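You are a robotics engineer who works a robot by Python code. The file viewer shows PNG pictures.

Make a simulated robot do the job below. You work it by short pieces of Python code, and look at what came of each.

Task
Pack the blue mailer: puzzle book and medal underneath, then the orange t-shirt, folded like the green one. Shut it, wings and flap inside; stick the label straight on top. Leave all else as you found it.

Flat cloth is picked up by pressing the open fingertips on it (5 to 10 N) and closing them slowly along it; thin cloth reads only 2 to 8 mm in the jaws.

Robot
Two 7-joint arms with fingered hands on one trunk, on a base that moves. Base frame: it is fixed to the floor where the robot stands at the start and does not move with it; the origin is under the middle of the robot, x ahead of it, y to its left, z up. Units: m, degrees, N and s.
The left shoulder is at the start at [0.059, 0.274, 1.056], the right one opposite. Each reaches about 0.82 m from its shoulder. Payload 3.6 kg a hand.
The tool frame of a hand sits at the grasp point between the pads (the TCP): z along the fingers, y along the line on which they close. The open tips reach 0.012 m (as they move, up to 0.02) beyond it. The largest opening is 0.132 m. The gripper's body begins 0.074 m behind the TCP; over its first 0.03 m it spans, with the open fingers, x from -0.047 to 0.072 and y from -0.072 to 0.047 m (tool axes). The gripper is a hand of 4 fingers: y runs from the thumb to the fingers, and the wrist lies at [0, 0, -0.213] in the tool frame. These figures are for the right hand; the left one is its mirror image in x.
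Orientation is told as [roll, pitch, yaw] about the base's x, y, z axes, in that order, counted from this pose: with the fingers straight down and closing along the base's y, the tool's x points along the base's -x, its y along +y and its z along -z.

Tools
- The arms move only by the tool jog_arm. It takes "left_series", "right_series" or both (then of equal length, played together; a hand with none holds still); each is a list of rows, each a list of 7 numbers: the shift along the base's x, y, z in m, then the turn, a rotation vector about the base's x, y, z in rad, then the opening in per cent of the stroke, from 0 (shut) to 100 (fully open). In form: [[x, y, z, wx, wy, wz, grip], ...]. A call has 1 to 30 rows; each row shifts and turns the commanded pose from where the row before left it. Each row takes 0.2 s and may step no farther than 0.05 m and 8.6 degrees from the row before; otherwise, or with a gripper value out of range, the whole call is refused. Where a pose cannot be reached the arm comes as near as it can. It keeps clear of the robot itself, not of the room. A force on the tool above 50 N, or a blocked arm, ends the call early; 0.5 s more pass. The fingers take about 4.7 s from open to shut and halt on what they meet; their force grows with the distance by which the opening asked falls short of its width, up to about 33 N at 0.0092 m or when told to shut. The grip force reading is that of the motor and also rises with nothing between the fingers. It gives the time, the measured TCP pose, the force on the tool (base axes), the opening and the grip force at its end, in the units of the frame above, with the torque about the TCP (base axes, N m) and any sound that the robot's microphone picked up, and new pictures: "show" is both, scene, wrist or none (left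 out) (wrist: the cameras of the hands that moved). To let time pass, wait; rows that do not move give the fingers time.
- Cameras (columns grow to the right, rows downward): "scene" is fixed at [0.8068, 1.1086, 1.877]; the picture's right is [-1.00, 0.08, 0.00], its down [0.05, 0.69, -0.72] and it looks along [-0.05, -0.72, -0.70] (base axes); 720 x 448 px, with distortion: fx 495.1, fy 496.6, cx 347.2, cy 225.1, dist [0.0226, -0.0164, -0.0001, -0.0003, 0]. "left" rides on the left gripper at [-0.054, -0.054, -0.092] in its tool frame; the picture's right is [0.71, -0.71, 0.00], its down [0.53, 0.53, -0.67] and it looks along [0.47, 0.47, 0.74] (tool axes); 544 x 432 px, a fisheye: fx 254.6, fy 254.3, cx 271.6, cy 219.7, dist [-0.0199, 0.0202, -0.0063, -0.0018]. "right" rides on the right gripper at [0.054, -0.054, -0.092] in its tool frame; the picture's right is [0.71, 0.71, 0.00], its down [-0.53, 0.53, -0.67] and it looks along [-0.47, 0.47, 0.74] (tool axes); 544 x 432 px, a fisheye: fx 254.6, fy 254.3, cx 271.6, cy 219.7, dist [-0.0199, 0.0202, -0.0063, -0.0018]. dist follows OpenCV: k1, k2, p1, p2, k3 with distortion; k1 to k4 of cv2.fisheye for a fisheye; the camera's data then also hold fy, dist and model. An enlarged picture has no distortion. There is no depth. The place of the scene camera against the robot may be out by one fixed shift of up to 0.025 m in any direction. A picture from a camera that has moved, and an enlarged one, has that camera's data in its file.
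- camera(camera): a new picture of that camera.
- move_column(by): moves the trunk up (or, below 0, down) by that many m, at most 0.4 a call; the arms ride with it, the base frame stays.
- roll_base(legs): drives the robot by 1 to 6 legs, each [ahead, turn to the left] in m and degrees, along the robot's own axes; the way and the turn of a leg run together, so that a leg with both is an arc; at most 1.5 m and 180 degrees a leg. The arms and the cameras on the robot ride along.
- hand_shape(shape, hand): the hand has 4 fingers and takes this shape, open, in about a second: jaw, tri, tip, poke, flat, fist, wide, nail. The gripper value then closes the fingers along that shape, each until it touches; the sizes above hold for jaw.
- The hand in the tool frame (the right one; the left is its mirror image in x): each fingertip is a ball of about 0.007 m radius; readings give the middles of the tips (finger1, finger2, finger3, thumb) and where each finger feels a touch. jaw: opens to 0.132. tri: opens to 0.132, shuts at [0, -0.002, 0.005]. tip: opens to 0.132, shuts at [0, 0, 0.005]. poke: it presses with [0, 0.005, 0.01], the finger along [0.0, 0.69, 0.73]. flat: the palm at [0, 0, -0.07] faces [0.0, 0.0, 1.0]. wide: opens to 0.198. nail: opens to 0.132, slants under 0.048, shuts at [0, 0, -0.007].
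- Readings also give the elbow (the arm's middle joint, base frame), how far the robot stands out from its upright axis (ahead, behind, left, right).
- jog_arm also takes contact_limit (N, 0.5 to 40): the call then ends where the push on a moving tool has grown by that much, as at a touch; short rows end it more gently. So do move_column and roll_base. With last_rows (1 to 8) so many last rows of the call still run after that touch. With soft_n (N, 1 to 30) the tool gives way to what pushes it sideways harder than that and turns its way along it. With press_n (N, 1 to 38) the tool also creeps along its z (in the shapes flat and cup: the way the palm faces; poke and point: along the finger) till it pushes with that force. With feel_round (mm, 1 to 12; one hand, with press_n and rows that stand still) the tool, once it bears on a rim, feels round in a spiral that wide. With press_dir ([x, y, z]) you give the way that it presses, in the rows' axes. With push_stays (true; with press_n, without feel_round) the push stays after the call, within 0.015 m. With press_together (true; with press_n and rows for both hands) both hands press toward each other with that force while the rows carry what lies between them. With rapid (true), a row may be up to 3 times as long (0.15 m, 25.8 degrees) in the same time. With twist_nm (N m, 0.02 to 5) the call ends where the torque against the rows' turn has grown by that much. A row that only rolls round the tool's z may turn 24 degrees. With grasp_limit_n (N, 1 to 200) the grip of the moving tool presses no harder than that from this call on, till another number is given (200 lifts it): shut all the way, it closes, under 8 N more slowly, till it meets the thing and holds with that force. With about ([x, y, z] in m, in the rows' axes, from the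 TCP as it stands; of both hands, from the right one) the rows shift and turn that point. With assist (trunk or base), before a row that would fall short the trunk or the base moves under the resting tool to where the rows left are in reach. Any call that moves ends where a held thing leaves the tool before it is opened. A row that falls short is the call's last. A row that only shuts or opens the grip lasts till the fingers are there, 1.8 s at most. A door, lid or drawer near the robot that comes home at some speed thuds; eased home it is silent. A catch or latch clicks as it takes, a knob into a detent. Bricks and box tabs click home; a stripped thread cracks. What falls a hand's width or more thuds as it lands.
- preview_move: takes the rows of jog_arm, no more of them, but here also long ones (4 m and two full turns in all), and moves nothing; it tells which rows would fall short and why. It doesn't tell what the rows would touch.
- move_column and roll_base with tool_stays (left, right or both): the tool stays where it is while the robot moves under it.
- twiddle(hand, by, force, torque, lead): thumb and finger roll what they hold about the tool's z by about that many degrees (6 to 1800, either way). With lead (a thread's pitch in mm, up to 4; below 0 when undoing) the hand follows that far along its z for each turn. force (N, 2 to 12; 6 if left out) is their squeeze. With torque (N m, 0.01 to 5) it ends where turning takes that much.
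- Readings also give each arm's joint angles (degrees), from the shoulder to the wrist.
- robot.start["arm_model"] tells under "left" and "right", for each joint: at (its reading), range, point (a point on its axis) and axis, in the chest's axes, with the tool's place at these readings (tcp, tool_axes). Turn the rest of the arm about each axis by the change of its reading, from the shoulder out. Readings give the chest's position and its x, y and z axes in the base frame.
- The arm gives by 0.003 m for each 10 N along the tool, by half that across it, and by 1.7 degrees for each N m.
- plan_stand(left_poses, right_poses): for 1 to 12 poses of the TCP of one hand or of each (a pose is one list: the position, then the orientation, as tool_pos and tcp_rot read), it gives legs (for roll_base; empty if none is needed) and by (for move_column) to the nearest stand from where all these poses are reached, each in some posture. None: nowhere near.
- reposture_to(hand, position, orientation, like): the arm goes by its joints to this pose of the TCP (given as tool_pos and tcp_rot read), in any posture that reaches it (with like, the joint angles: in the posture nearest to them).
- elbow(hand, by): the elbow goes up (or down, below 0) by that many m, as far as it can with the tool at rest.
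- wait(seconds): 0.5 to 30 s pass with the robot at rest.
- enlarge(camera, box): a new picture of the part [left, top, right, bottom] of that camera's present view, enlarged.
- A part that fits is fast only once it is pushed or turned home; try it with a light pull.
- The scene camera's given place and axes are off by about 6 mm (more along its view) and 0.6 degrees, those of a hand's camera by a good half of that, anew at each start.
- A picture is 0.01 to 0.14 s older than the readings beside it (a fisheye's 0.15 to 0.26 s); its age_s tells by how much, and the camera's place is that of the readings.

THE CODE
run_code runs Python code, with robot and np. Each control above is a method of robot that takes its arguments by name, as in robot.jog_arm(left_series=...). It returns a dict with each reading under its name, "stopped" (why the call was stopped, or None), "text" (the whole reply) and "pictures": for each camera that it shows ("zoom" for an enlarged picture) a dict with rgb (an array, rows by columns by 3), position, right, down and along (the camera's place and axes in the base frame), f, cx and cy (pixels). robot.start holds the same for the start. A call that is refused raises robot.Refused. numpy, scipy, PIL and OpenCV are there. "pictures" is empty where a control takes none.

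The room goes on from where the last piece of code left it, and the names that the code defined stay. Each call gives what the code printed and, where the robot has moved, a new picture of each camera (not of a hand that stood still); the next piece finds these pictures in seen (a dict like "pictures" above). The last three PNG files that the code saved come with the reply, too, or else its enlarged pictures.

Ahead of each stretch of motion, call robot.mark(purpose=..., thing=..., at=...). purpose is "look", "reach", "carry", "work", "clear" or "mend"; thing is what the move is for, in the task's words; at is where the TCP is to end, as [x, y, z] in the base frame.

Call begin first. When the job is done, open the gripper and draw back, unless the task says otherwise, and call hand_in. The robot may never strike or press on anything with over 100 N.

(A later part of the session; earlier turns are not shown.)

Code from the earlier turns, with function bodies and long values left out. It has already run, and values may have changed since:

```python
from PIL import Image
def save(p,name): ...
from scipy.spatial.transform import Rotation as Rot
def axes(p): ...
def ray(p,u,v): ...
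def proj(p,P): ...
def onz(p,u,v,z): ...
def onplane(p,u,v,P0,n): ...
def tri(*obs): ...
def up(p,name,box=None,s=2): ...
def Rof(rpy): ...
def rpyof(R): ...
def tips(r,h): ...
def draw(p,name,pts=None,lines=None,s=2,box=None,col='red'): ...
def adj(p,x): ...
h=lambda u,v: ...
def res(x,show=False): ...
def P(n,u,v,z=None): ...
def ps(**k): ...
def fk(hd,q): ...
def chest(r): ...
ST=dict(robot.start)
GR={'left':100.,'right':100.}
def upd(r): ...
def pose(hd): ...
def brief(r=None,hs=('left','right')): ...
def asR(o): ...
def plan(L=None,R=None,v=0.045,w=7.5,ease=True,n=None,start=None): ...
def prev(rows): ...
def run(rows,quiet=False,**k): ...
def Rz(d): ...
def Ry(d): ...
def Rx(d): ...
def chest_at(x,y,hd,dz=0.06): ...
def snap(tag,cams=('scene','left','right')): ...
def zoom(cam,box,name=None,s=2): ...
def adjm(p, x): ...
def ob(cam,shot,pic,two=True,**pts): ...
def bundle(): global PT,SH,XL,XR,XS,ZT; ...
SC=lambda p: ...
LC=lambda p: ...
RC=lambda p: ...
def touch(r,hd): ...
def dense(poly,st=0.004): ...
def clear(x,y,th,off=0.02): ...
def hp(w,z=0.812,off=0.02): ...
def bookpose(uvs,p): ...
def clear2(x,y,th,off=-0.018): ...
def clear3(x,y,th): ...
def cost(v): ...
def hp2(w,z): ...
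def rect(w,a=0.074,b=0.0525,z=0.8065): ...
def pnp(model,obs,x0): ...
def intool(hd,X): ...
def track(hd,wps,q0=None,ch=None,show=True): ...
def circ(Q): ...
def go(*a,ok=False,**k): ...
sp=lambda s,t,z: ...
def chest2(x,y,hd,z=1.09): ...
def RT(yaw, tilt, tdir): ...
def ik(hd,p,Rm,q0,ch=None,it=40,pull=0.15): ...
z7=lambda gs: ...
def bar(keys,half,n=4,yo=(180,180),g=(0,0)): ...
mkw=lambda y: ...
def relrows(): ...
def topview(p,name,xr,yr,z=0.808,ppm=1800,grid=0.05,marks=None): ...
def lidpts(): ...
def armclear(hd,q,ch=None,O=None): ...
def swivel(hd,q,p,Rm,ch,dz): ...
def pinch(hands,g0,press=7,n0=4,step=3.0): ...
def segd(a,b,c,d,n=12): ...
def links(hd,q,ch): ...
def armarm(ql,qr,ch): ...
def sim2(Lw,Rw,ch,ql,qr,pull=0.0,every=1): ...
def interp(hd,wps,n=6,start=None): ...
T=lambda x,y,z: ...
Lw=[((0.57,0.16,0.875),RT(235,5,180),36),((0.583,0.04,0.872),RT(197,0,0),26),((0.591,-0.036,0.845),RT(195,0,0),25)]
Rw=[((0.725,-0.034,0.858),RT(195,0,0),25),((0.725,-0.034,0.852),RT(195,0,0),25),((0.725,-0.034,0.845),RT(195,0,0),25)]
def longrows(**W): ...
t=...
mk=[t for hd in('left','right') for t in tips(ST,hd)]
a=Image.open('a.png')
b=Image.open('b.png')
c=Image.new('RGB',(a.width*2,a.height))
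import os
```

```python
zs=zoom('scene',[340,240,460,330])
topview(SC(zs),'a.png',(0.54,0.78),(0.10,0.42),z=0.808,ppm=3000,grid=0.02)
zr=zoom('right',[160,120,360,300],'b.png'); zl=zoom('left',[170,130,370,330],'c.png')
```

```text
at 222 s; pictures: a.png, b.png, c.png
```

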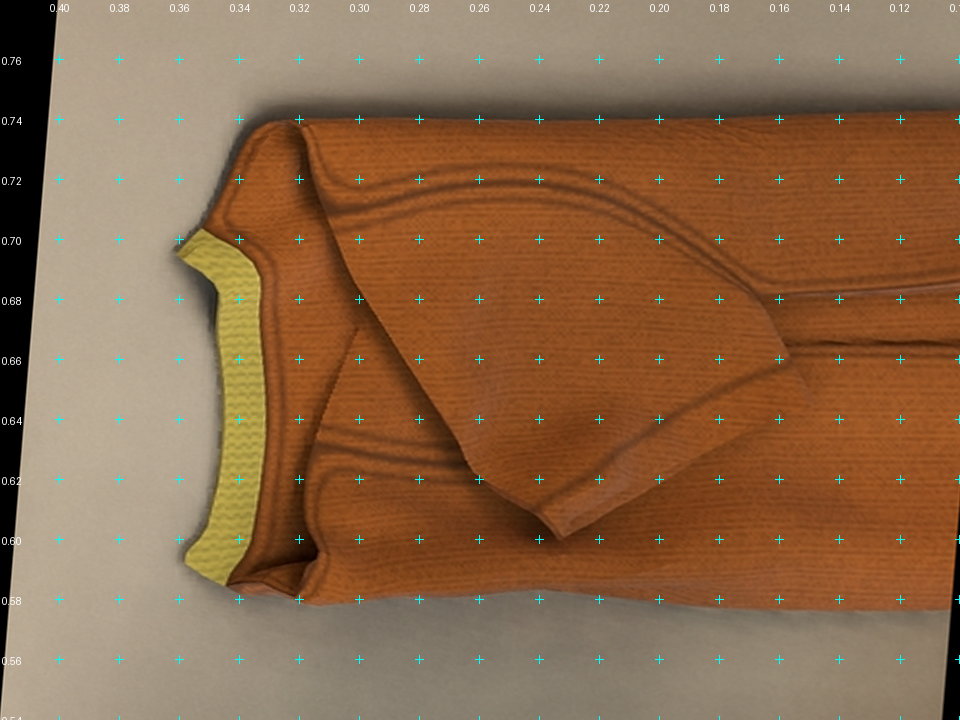

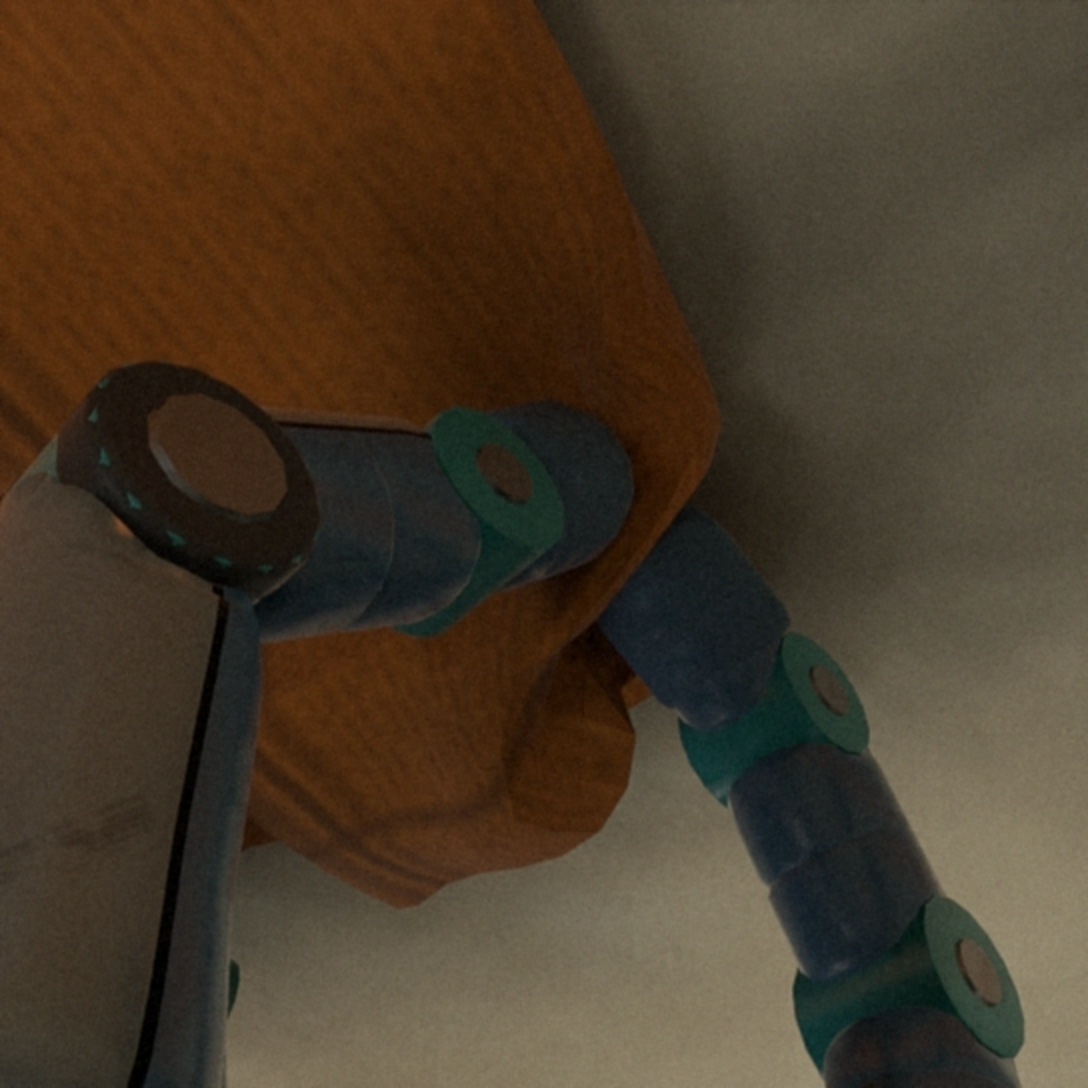

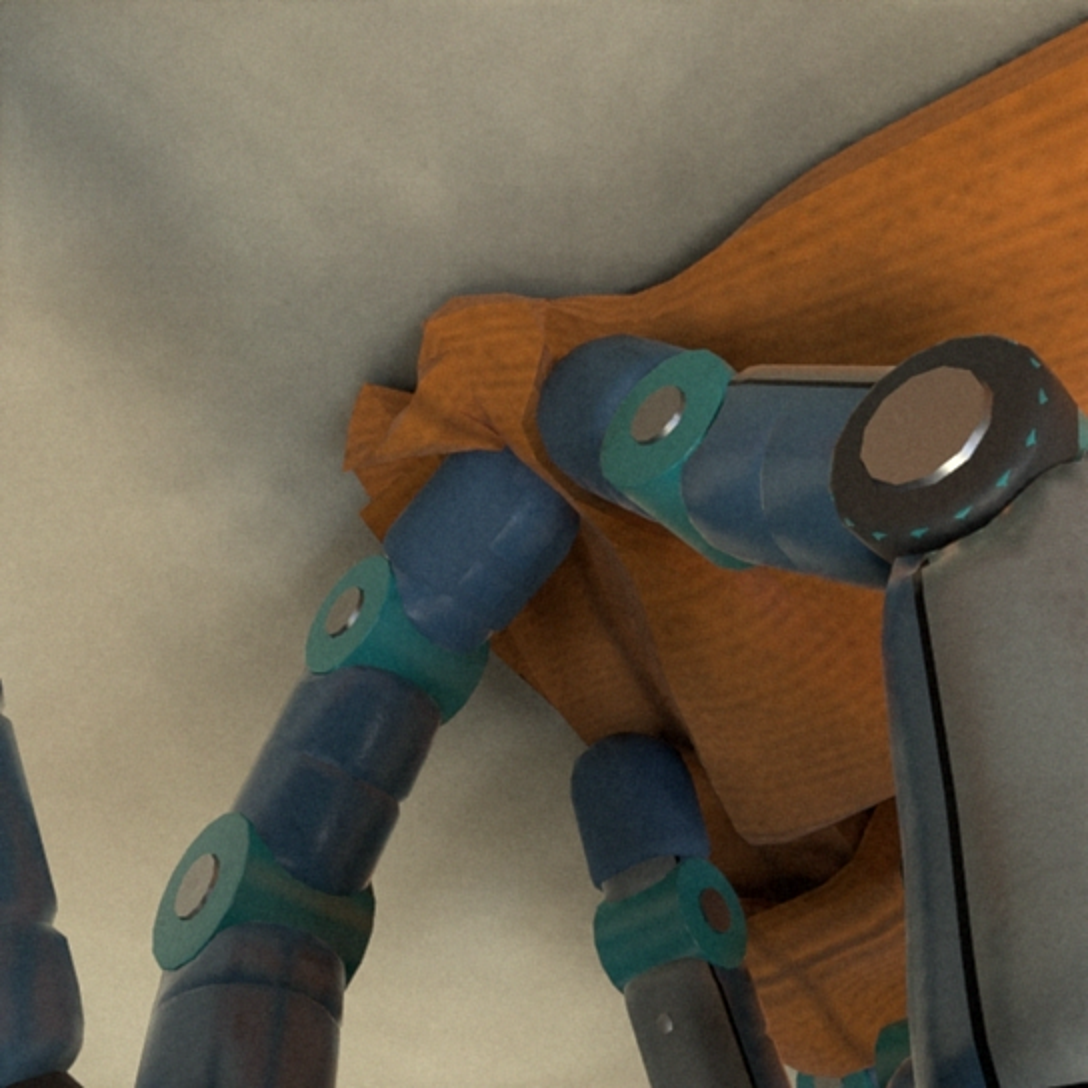

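```python
y0,y1,H=-0.032,0.293,0.150
def fz(s,p=1.3): return (1-abs(2*s-1)**p)**(1/p)
def hp(s):
    return y0+(y1-y0)*s, 0.8135+H*fz(s)+0.028*s*s
Lw=[];Rw=[]
for s in (0.012,0.06,0.15,0.27,0.39,0.48,0.55):
    y,z=hp(s); print(round(y,3),round(z,3))
    Lw.append(((0.592,y-0.009,z),RT(195,0,0),0)); Rw.append(((0.725,y,z),RT(195,max(0,20*(s-0.06)/0.49),90),0))
robot.mark(purpose='work',thing='orange t-shirt',at=np.round(Rw[-1][0],3).tolist())
r=go(L=Lw,R=Rw,v=0.02)
zs2=zoom('scene',[315,150,495,320],'b.png')
```

```text
-0.028 0.824
-0.013 0.849
0.017 0.884
0.056 0.921
0.095 0.951
0.124 0.968
0.147 0.966
rows 14 every row is in reach
left fingertips at the last pose, as now bent (base frame): [[0.51, 0.116, 0.963], [0.594, 0.133, 0.963], [0.667, 0.159, 0.96], [0.59, 0.146, 0.961]]
right fingertips at the last pose, as now bent (base frame): [[0.803, 0.166, 0.968], [0.727, 0.141, 0.96], [0.649, 0.127, 0.954], [0.724, 0.153, 0.964]]
t 225.5 stopped: None base [0.2537, 0.0248, -0.5]
  left [0.5921, 0.1383, 0.9631] [-0.1, 0.1, -164.9] F [0.1, -0.2, 0.1] gap 0.0154 gf 33.3 q [116.4, 52.0, -93.3, 124.0, 111.7, -70.7, 14.5]
  right [0.7256, 0.146, 0.9621] [-19.5, 5.1, -165.4] F [-0.3, -0.2, -0.8] gap 0.0147 gf 32.8 q [122.5, 15.3, -108.3, 68.0, -35.9, 52.4, -48.7]
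  * left joints allow a turn about the tool's z of [190.0, -200.0]
  * right joints allow a turn about the tool's z of [50.0, -140.0]
at 225 s; pictures: scene, right, left, b.png
```

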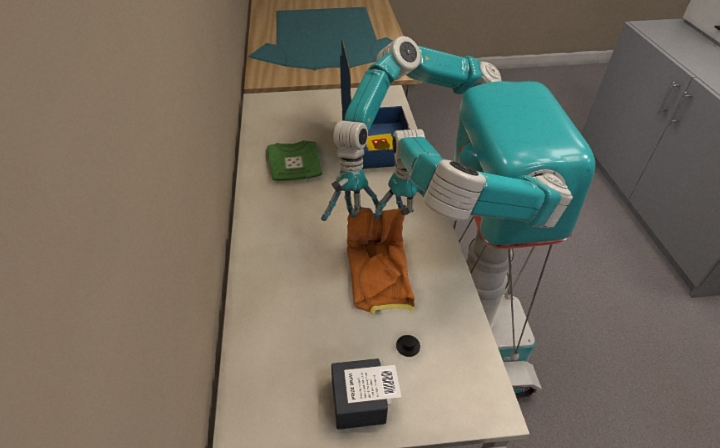

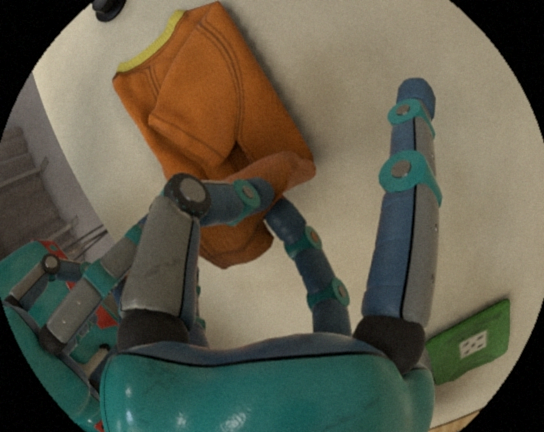

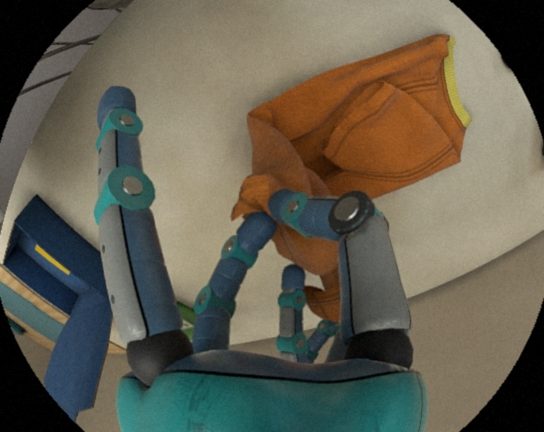

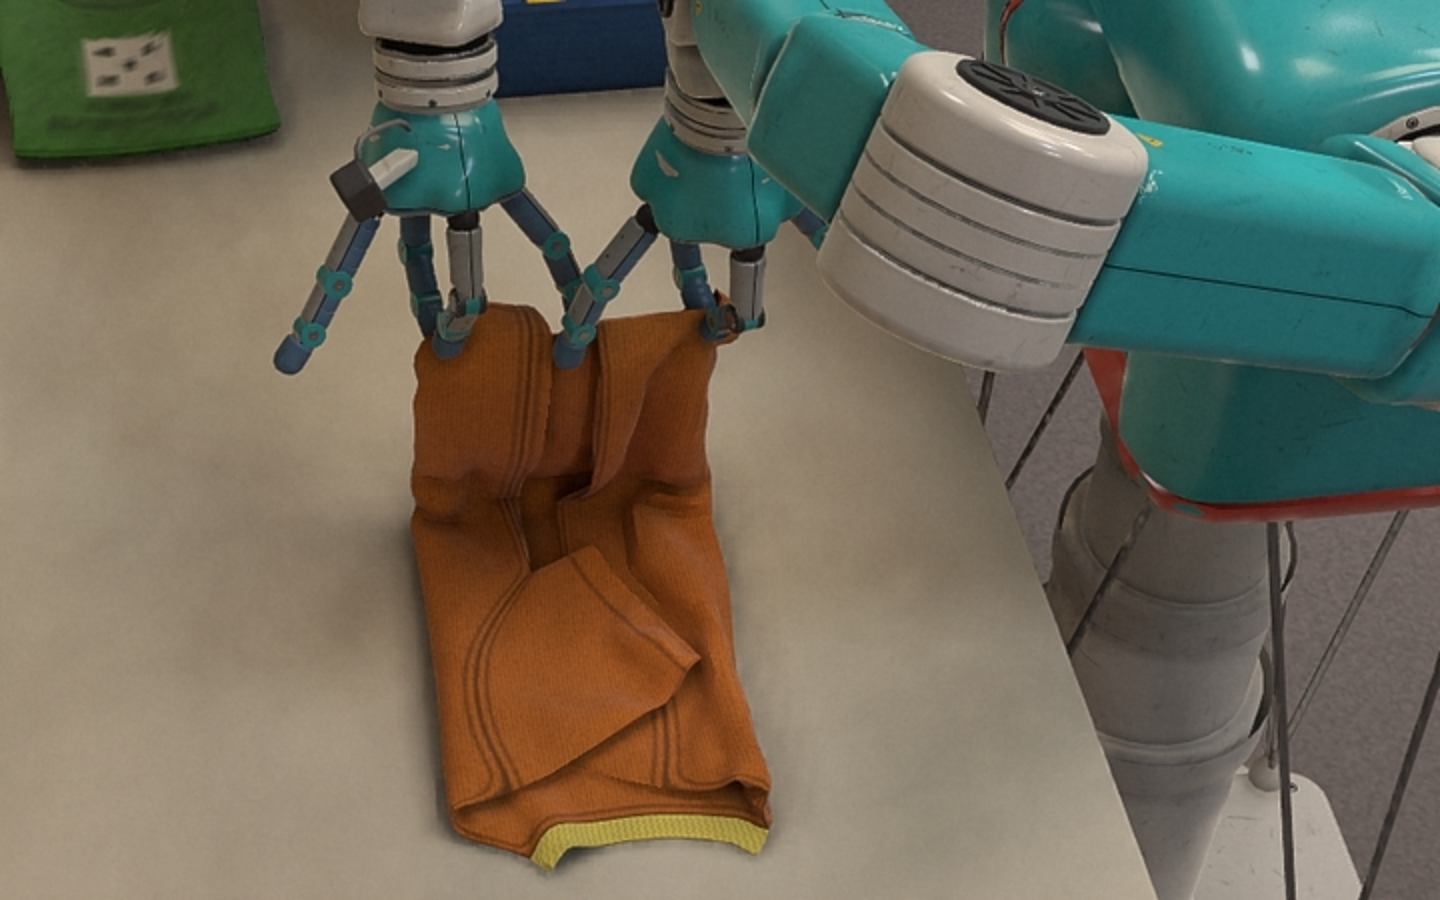

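```python
for Hh in (30,36,42):
    print('H',Hh)
    ql,qr=ST['left_joint angles'],ST['right_joint angles']
    for hh in np.linspace(5,Hh,6):
        ql,el,_=ik('left',*pose('left'),ql,chest2(0.254,0.025,hh),pull=0); qr,er,_=ik('right',*pose('right'),qr,chest2(0.254,0.025,hh),pull=0)
    Lw=[pose('left')]+[((0.592,hp(s)[0]-0.009,hp(s)[1]),RT(195,20*(s-.55)/.45,-90)) for s in (0.7,0.85,1)]
    Rw=[pose('right')]+[((0.725,*hp(s)),RT(195,20-32*(s-.55)/.45,90)) for s in (0.7,0.85,1)]
    sim2(Lw,Rw,chest2(0.254,0.025,Hh),ql,qr)
print(robot.plan_stand(left_poses=[list(Lw[-1][0])+list(rpyof(Lw[-1][1]))],right_poses=[list(Rw[-1][0])+list(rpyof(Rw[-1][1]))])['text'])
```

```text
H 30
0 [0.59 0.14 0.96] L [117.  19. -86.  92. 113. -76. -12.] 0.0 R [ 134.   51. -132.  109.  -44.   32.  -28.] 0.0 aa 0.135 lid 0.125 ER [ 0.67 -0.16  1.32]
1 [0.59 0.19 0.94] L [110.  28. -87.  97. 111. -71. -18.] 0.0 R [ 130.   35. -129.   93.  -39.   45.  -27.] 0.0 aa 0.133 lid 0.157 ER [ 0.66 -0.08  1.3 ]
2 [0.59 0.24 0.9 ] L [101.  36. -88. 100. 110. -66. -26.] 0.0 R [ 122.   19. -128.   70.  -35.   60.  -29.] 0.0 aa 0.133 lid 0.175 ER [0.65 0.   1.25]
3 [0.59 0.28 0.84] L [ 90.  41. -89.  97. 109. -61. -39.] 0.0 R [ 101.   -8. -130.   14.  -37.   89.  -39.] 0.0002 aa 0.127 lid 0.19 ER [0.59 0.08 1.09]
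H 36
0 [0.59 0.14 0.96] L [118.  12. -85.  85. 114. -78. -18.] 0.0 R [ 138.   57. -139.  116.  -48.   30.  -23.] 0.0 aa 0.135 lid 0.124 ER [ 0.68 -0.16  1.33]
1 [0.59 0.19 0.94] L [110.  21. -86.  90. 112. -73. -23.] 0.0 R [ 133.   42. -135.  101.  -40.   41.  -24.] 0.0 aa 0.133 lid 0.158 ER [ 0.68 -0.07  1.32]
2 [0.59 0.24 0.9 ] L [102.  28. -87.  92. 111. -68. -32.] 0.0 R [ 125.   26. -132.   80.  -35.   55.  -25.] 0.0 aa 0.133 lid 0.173 ER [0.66 0.01 1.27]
3 [0.59 0.28 0.84] L [ 91.  33. -88.  89. 110. -64. -44.] 0.0 R [ 110.    7. -132.   46.  -34.   74.  -30.] 0.0001 aa 0.133 lid 0.178 ER [0.64 0.08 1.16]
H 42
0 [0.59 0.14 0.96] L [119.   6. -83.  78. 114. -79. -24.] 0.0 R [ 143.   65. -145.  122.  -55.   30.  -17.] 0.0 aa 0.135 lid 0.121 ER [ 0.7  -0.16  1.34]
1 [0.59 0.19 0.94] L [111.  14. -84.  83. 113. -75. -29.] 0.0 R [ 138.   47. -142.  108.  -40.   37.  -22.] 0.0 aa 0.133 lid 0.165 ER [ 0.68 -0.06  1.34]
2 [0.59 0.24 0.9 ] L [102.  20. -85.  84. 112. -71. -37.] 0.0 R [ 129.   32. -140.   89.  -32.   49.  -25.] 0.0 aa 0.133 lid 0.176 ER [0.67 0.03 1.29]
3 [0.59 0.28 0.84] L [ 92.  24. -86.  80. 112. -67. -49.] 0.0 R [ 115.   15. -139.   60.  -29.   66.  -28.] 0.0 aa 0.133 lid 0.177 ER [0.65 0.1  1.2 ]
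legs: [[0.0, -90.0], [-0.15, 0.0], [0.0, 120.0]]
by: 0.0
at 226 s; pictures: scene
```

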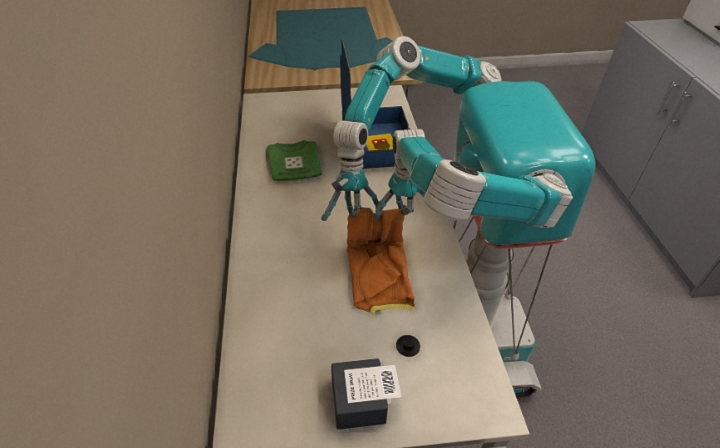

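```python
B=SC(zs2)
for uv in [(1165,508),(1440,505),(1085,350)]:
    o,d=ray(B,*h(*uv)); print([ (o+d*(y-o[1])/d[1]).round(3).tolist() for y in (0.12,0.16,0.20,0.24)])
print(ST['chest position'],ST['stands out'])
zz=zoom('scene',[420,180,600,420],'a.png')
```

```text
[[0.315, 0.12, 0.778], [0.335, 0.16, 0.822], [0.356, 0.2, 0.866], [0.376, 0.24, 0.91]]
[[0.152, 0.12, 0.766], [0.179, 0.16, 0.811], [0.206, 0.2, 0.855], [0.233, 0.24, 0.9]]
[[0.384, 0.12, 0.906], [0.402, 0.16, 0.945], [0.419, 0.2, 0.984], [0.437, 0.24, 1.022]]
[0.2672, 0.0284, 1.0893] [0.56, 0.26, 0.45, 0.35]
at 226 s; pictures: a.png
```

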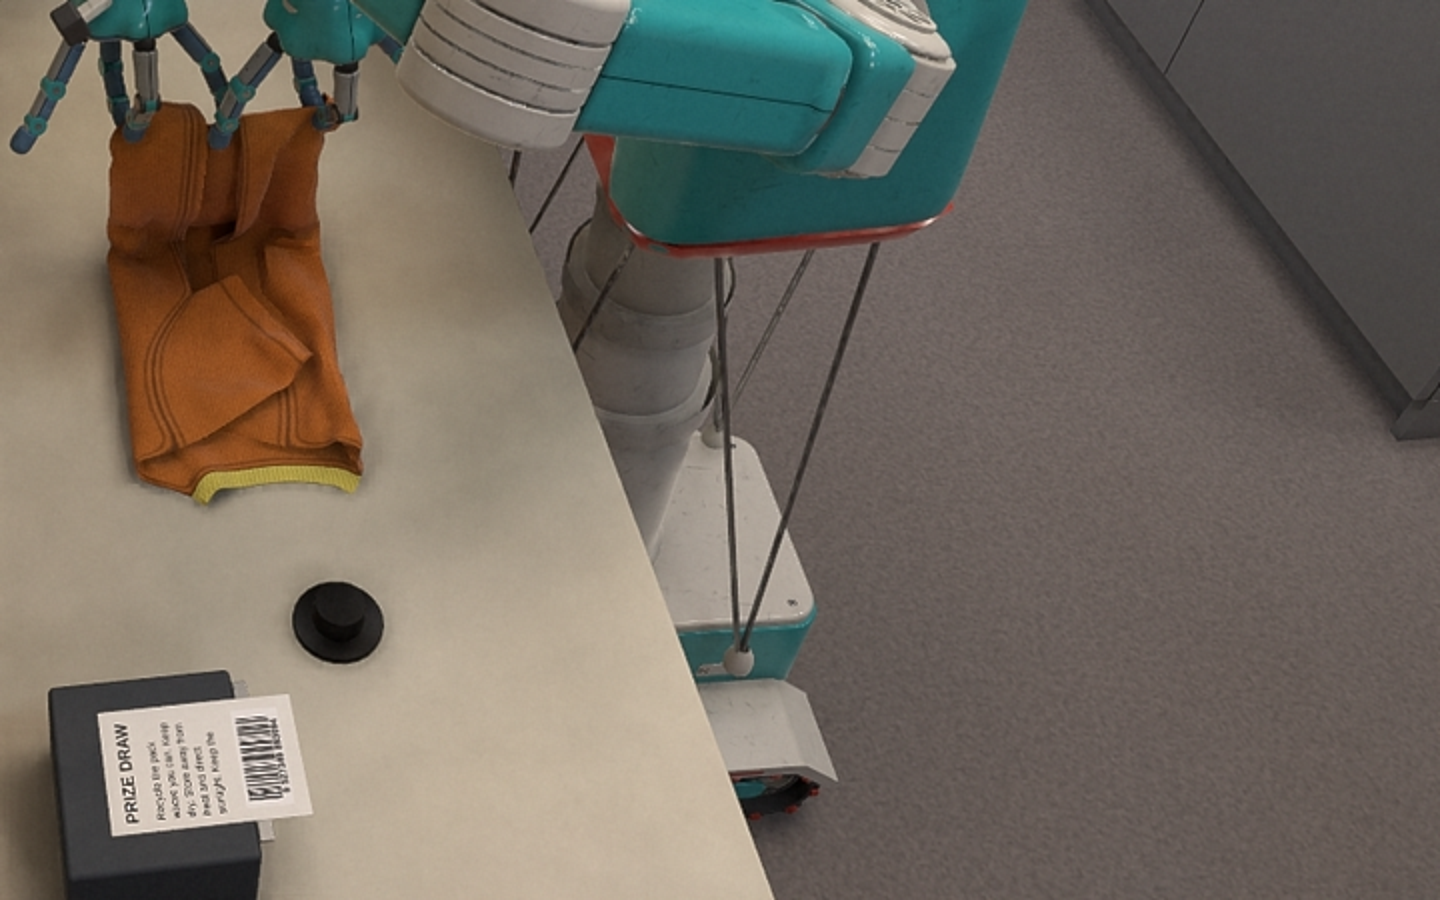

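```python
robot.mark(purpose='work',thing='orange t-shirt',at=[0.725,0.146,0.962])
r=upd(robot.roll_base(legs=[[0,39]],tool_stays='both')); brief(r)
print(r['chest position'],r['right_elbow'],r['left_elbow'])
zs2=zoom('scene',[315,150,495,320],'b.png')
```

```text
t 231.5 stopped: None base [0.2699, 0.0026, 34.1]
  left [0.591, 0.1363, 0.9634] [-0.4, 0.2, -165.1] F [0.0, -0.3, 0.1] gap 0.0154 gf 33.0 q [116.8, 19.7, -85.3, 94.5, 112.5, -76.7, -14.3]
  right [0.7238, 0.1422, 0.9619] [-19.3, 5.1, -165.8] F [0.1, -0.1, -1.1] gap 0.0147 gf 33.2 q [138.6, 50.0, -136.4, 113.9, -44.4, 28.5, -21.6]
  * cut short leg 1
[0.2814, 0.0061, 1.0906] [0.685, -0.1569, 1.3399] [0.4279, 0.3668, 1.2351]
at 232 s; pictures: scene, right, b.png
```

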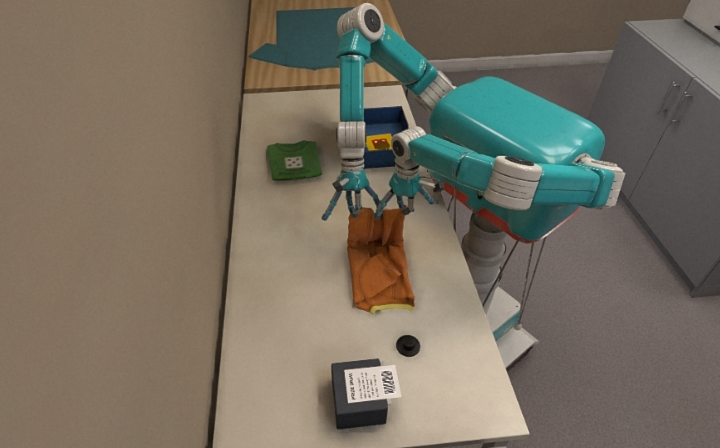

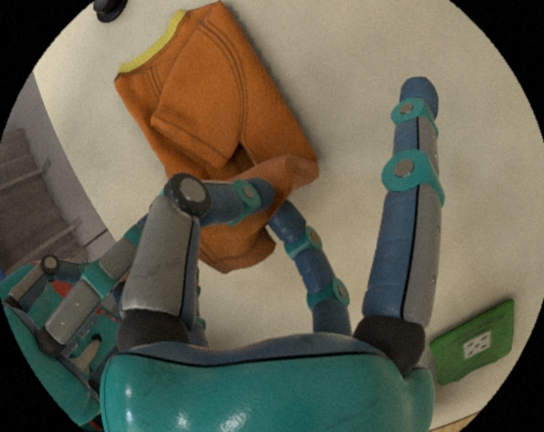

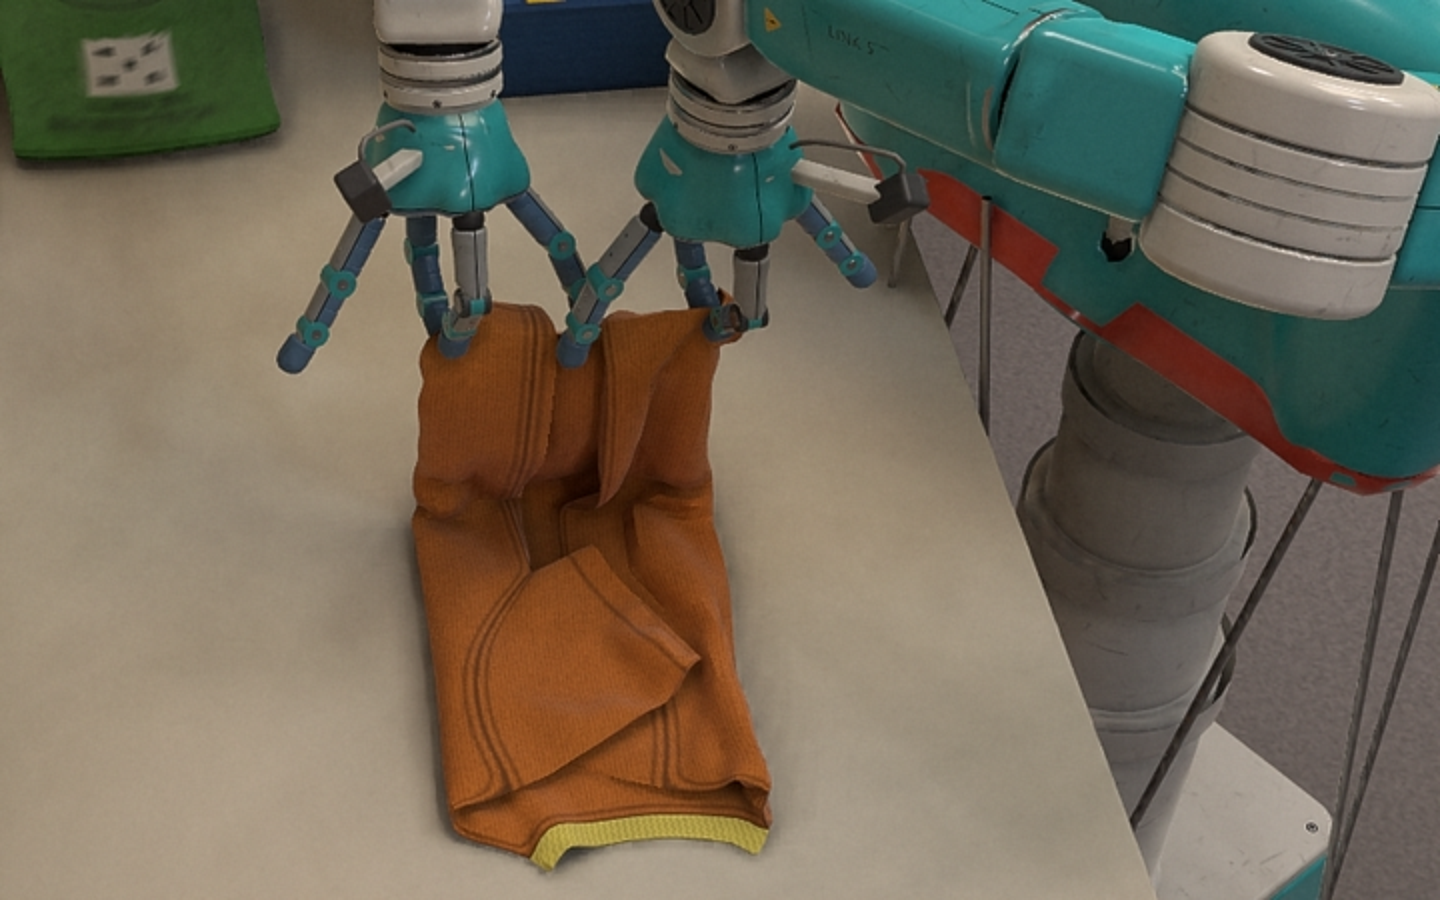

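```python
print(r['text'][:1500])
for tl in (12,6,0):
    Lw=[((0.592,hp(s)[0]-0.009,hp(s)[1]),RT(195,20*(s-.55)/.45,-90),0) for s in (0.7,0.85,1)]
    Rw=[((0.725,*hp(s)),RT(195,20-(20+tl)*(s-.55)/.45,90),0) for s in (0.7,0.85,1)]
    print(tl,robot.preview_move(**longrows(left=Lw,right=Rw))['text'][:300])
    sim2(Lw[-1:],Rw[-1:],chest(ST),ST['left_joint angles'],[125,26,-132,80,-35,55,-25])
```

```text
clock: 231.5
left_tool_pos: [0.591, 0.1363, 0.9634]
left_tcp_rot: [-0.4, 0.2, -165.1]
left_force: [0.0, -0.3, 0.1]
left_moment: [0.04, -0.02, 0.01]
left_finger_gap: 0.0154
left_grip_force: 33.0
left_shape: tip
left_fingertips: [[-0.0855, -0.0002, -0.0007], [0.0002, 0.0061, -0.0003], [0.0753, -0.0003, 0.0041], [0.0, -0.0066, 0.0014]]
left_joint angles: [116.8, 19.7, -85.3, 94.5, 112.5, -76.7, -14.3]
left_elbow: [0.4279, 0.3668, 1.2351]
right_tool_pos: [0.7238, 0.1422, 0.9619]
right_tcp_rot: [-19.3, 5.1, -165.8]
right_force: [0.1, -0.1, -1.1]
right_moment: [0.05, 0.01, 0.01]
right_finger_gap: 0.0147
right_grip_force: 33.2
right_shape: tip
right_fingertips: [[0.0816, 0.0006, 0.0023], [-0.0006, 0.0066, 0.0015], [-0.0759, 0.0001, 0.0045], [-0.0003, -0.0077, 0.0027]]
right_joint angles: [138.6, 50.0, -136.4, 113.9, -44.4, 28.5, -21.6]
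right_elbow: [0.685, -0.1569, 1.3399]
trunk travel left (down, up): [-0.368, 0.308]
robot x, y, heading: [0.2699, 0.0026, 34.1]
stands out: [0.54, 0.26, 0.34, 0.43]
chest position: [0.2814, 0.0061, 1.0906]
chest axes: [[0.8271, 0.5595, -0.0536], [-0.5603, 0.8283, 0.0001], [0.0445, 0.0299, 0.9986]]
cut short: leg 1
12 every row is in reach
left fingertips at the last pose, as now bent (base frame): [[0.51, 0.264, 0.849], [0.593, 0.279, 0.843], [0.664, 0.301, 0.831], [0.59, 0.29, 0.837]]
right fingertips at the last pose, as now bent (base frame): [[0.804, 0.314, 0.836], [0.727, 0.287, 0.842], [0.652, 0.273, 0.842
0 [0.59 0.28 0.84] L [ 89.  41. -89.  95. 110. -63. -44.] 0.0002 R [ 105.   -4. -131.   25.  -34.   84.  -33.] 0.0 aa 0.132 lid 0.16 ER [0.62 0.08 1.11]
6 every row is in reach
left fingertips at the last pose, as now bent (base frame): [[0.51, 0.264, 0.849], [0.593, 0.279, 0.843], [0.664, 0.301, 0.831], [0.59, 0.29, 0.837]]
right fingertips at the last pose, as now bent (base frame): [[0.804, 0.314, 0.838], [0.727, 0.287, 0.842], [0.652, 0.273, 0.84]
0 [0.59 0.28 0.84] L [ 89.  41. -89.  95. 110. -63. -44.] 0.0002 R [ 111.    4. -130.   44.  -33.   70.  -29.] 0.0002 aa 0.133 lid 0.155 ER [0.64 0.06 1.16]
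0 every row is in reach
left fingertips at the last pose, as now bent (base frame): [[0.51, 0.264, 0.849], [0.593, 0.279, 0.843], [0.664, 0.301, 0.831], [0.59, 0.29, 0.837]]
right fingertips at the last pose, as now bent (base frame): [[0.804, 0.315, 0.84], [0.727, 0.288, 0.841], [0.652, 0.274, 0.838]
0 [0.59 0.28 0.84] L [ 89.  41. -89.  95. 110. -63. -44.] 0.0002 R [ 114.    9. -129.   55.  -34.   59.  -27.] 0.0 aa 0.134 lid 0.151 ER [0.66 0.04 1.18]
at 232 s; pictures: scene
```

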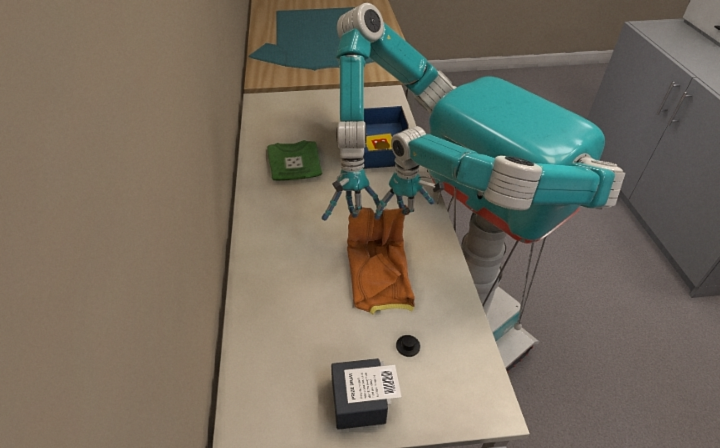

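```python
S_=(0.64,0.74,0.85,0.94,0.985,1)
Lw=[((0.592,hp(s)[0]-0.008,hp(s)[1]+0.002),RT(195,20*(s-.55)/.45,-75),0) for s in S_]
Rw=[((0.725,hp(s)[0],hp(s)[1]+0.002),RT(195,20-26*(s-.55)/.45,90+15*min(1,(s-.55)/.3)),0) for s in S_]
robot.mark(purpose='work',thing='orange t-shirt',at=np.round(Rw[-1][0],3).tolist())
r=go(L=Lw,R=Rw,v=0.016)
zs2=zoom('scene',[315,200,475,330],'b.png')
```

```text
rows 14 every row is in reach
left fingertips at the last pose, as now bent (base frame): [[0.51, 0.263, 0.843], [0.593, 0.28, 0.845], [0.665, 0.303, 0.839], [0.59, 0.291, 0.839]]
right fingertips at the last pose, as now bent (base frame): [[0.804, 0.314, 0.842], [0.727, 0.287, 0.843], [0.652, 0.273, 0.84], [0.723, 0.301, 0.841]]
t 234.9 stopped: None base [0.2699, 0.0026, 34.0]
  left [0.5923, 0.2854, 0.8433] [19.9, 0.2, -165.1] F [0.2, -0.3, 0.7] gap 0.0154 gf 33.2 q [89.1, 43.5, -88.1, 100.7, 104.1, -58.1, -39.9]
  right [0.725, 0.293, 0.8437] [6.0, 0.1, -165.1] F [0.0, -0.5, -0.4] gap 0.0147 gf 33.0 q [111.0, 5.5, -125.9, 47.0, -39.5, 69.1, -25.3]
  * left joints allow a turn about the tool's z of [130.0, -250.0]
  * right joints allow a turn about the tool's z of [10.0, -150.0]
at 235 s; pictures: scene, right, left, b.png
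```

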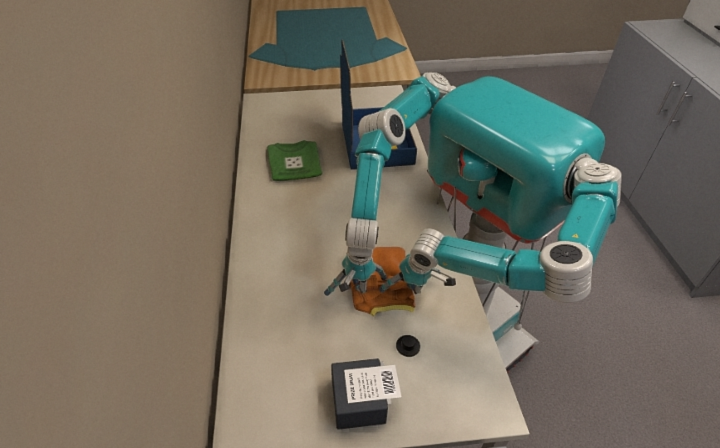

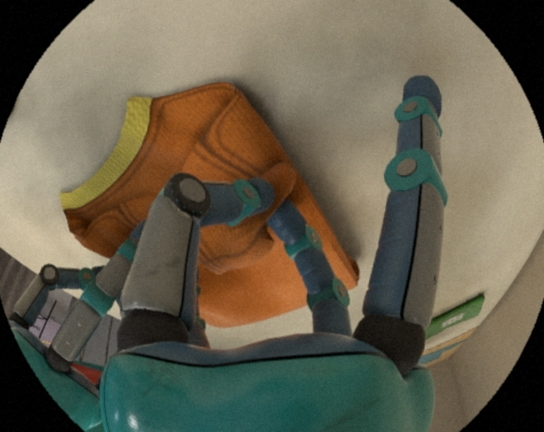

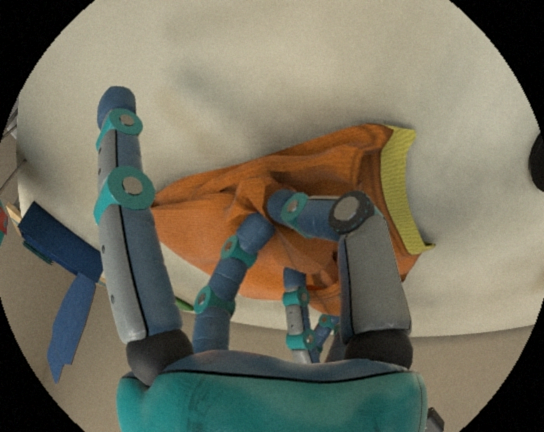

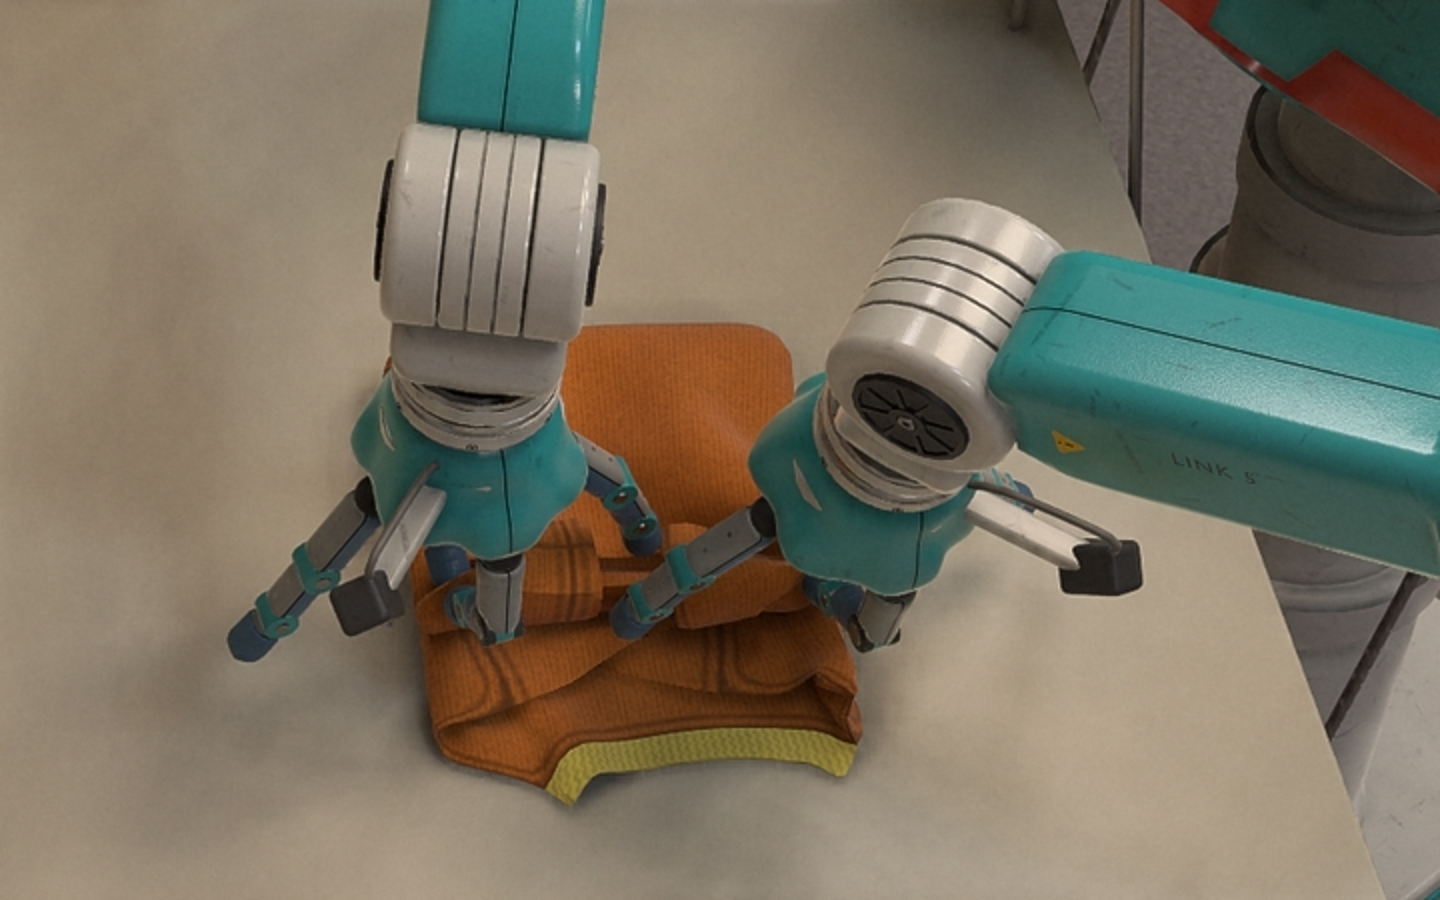

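```python
zs=zoom('scene',[335,235,445,325])
topview(SC(zs),'a.png',(0.54,0.78),(0.08,0.40),z=0.822,ppm=3000,grid=0.02)
zr=zoom('right',[130,100,400,340],'b.png'); zl=zoom('left',[130,100,450,340],'c.png')
```

```text
at 235 s; pictures: a.png, b.png, c.png
```

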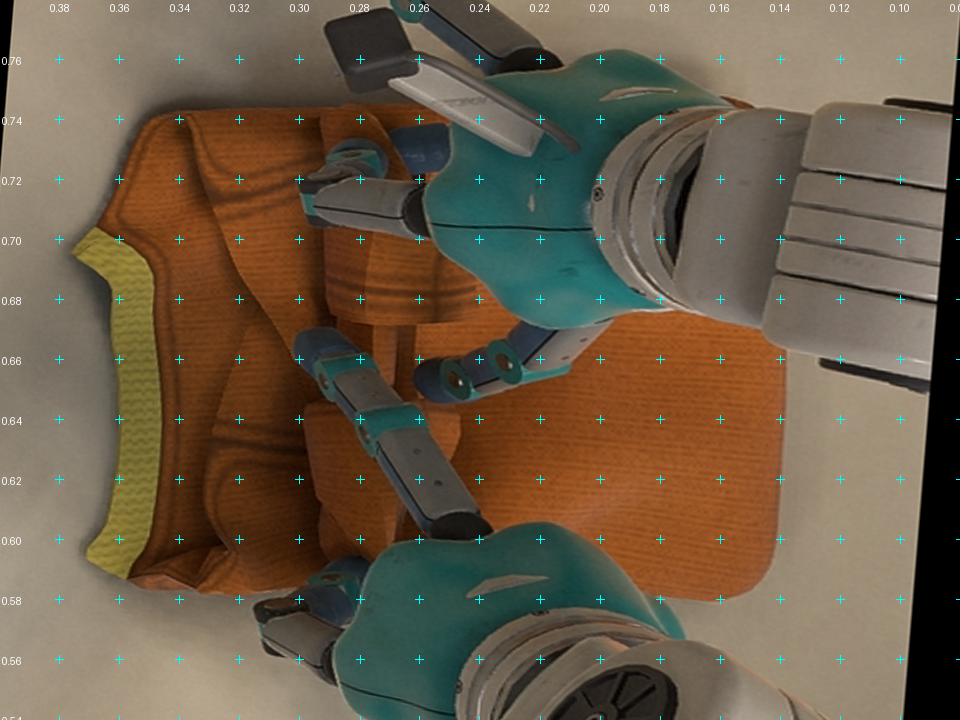

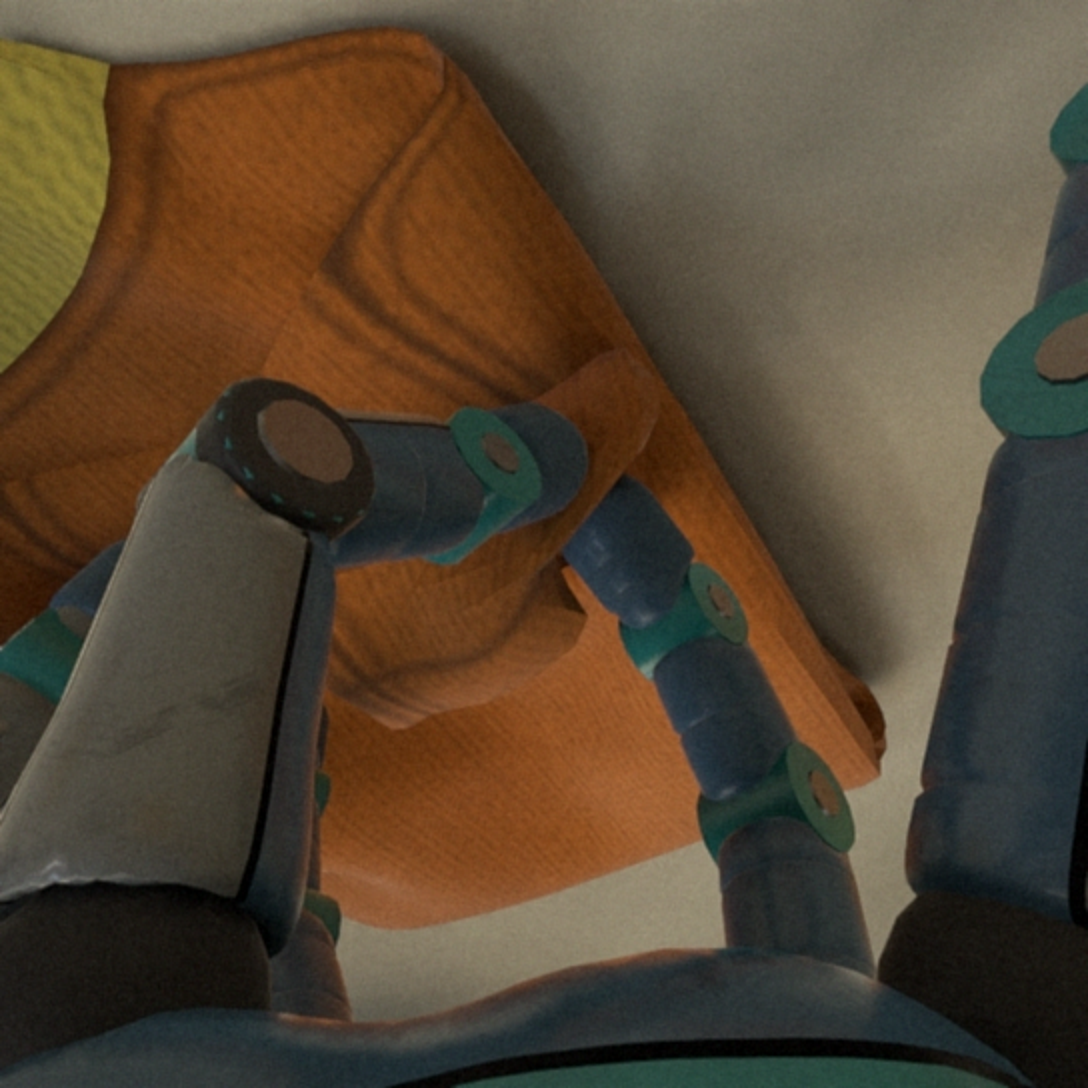

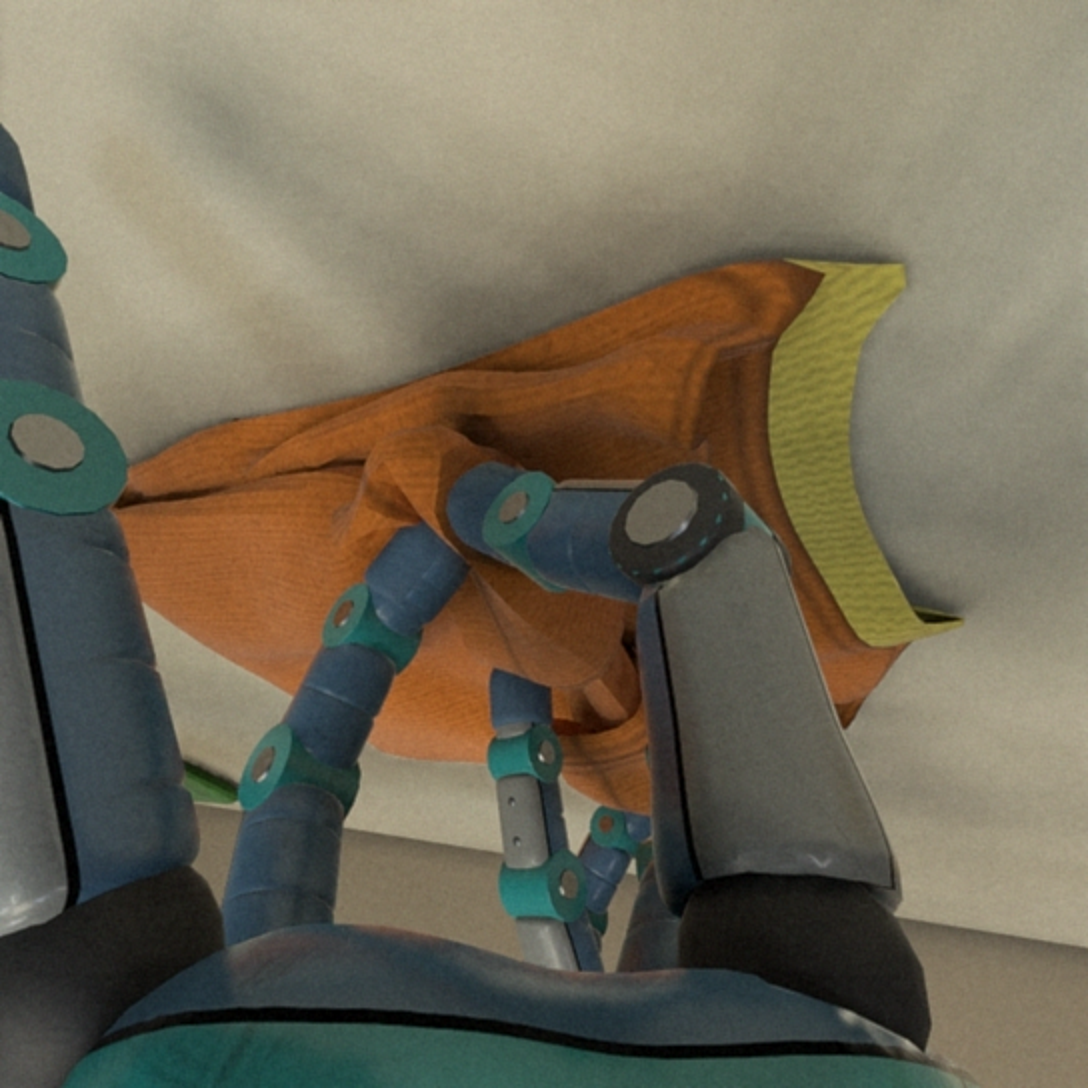

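```python
def rows_from(hd,poses):
    p,Rm=pose(hd); out=[]
    for P,Q,g in poses:
        out.append(list(np.array(P)-p)+list(Rot.from_matrix(Q@Rm.T).as_rotvec())+[g]); p,Rm=np.array(P),Q
    return np.array(out).round(5).tolist()
N=13; rows={}
for hd,t0,t1 in (('left',20,-8),('right',6,-14)):
    p,Rm=pose(hd); f0=p+Rm@[0,0.007,0.005]; P=[]
    for i in range(N):
        g=min(34,5+4.2*i); s=max(0,(i-2)/(N-3)); Q=RT(195,t0+(t1-t0)*min(1,(i+1)/10),-75)
        gl=max(0,g-6)*0.00066
        f=f0+[-0.004*s,0.046*s,-0.002*np.sin(np.pi*min(1,s))]
        P.append((f-Q@[0,0.007+gl,0.005],Q,g))
    for dy,dz in ((0.003,0.008),(0.002,0.024),(-0.002,0.042),(-0.006,0.05)): P.append((P[N-1][0]+[0,dy,dz],Q,34))
    rows[hd+'_series']=rows_from(hd,P); print(hd,P[N-1][0].round(3))
t=robot.preview_move(**rows)['text']; print(t)
if t.startswith('every'):
    robot.mark(purpose='clear',thing='orange t-shirt',at=P[-1][0].round(3).tolist())
    r=run(rows)
    zs=zoom('scene',[315,220,475,330],'a.png')
```

```text
left [0.584 0.347 0.849]
right [0.717 0.354 0.85 ]
every row is in reach
left fingertips at the last pose, as now bent (base frame): [[0.502, 0.319, 0.899], [0.585, 0.335, 0.898], [0.656, 0.361, 0.895], [0.582, 0.348, 0.898]]
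right fingertips at the last pose, as now bent (base frame): [[0.797, 0.371, 0.899], [0.718, 0.343, 0.898], [0.643, 0.33, 0.897], [0.715, 0.357, 0.9]]
t 238.8 stopped: None base [0.2699, 0.0026, 34.1]
  left [0.5839, 0.3408, 0.8994] [-8.1, -0.2, -164.7] F [0.2, -0.2, 0.0] gap 0.0444 gf 0.0 q [105.8, 39.3, -95.9, 99.0, 101.4, -77.5, -31.5]
  right [0.7171, 0.3489, 0.8992] [-13.9, 0.1, -165.1] F [0.2, 0.3, -0.7] gap 0.0434 gf 0.1 q [114.4, 13.1, -118.9, 53.6, -35.8, 55.1, -27.4]
  * left joints allow a turn about the tool's z of [140.0, -240.0]
  * right joints allow a turn about the tool's z of [80.0, -150.0]
at 239 s; pictures: scene, right, left, a.png
```

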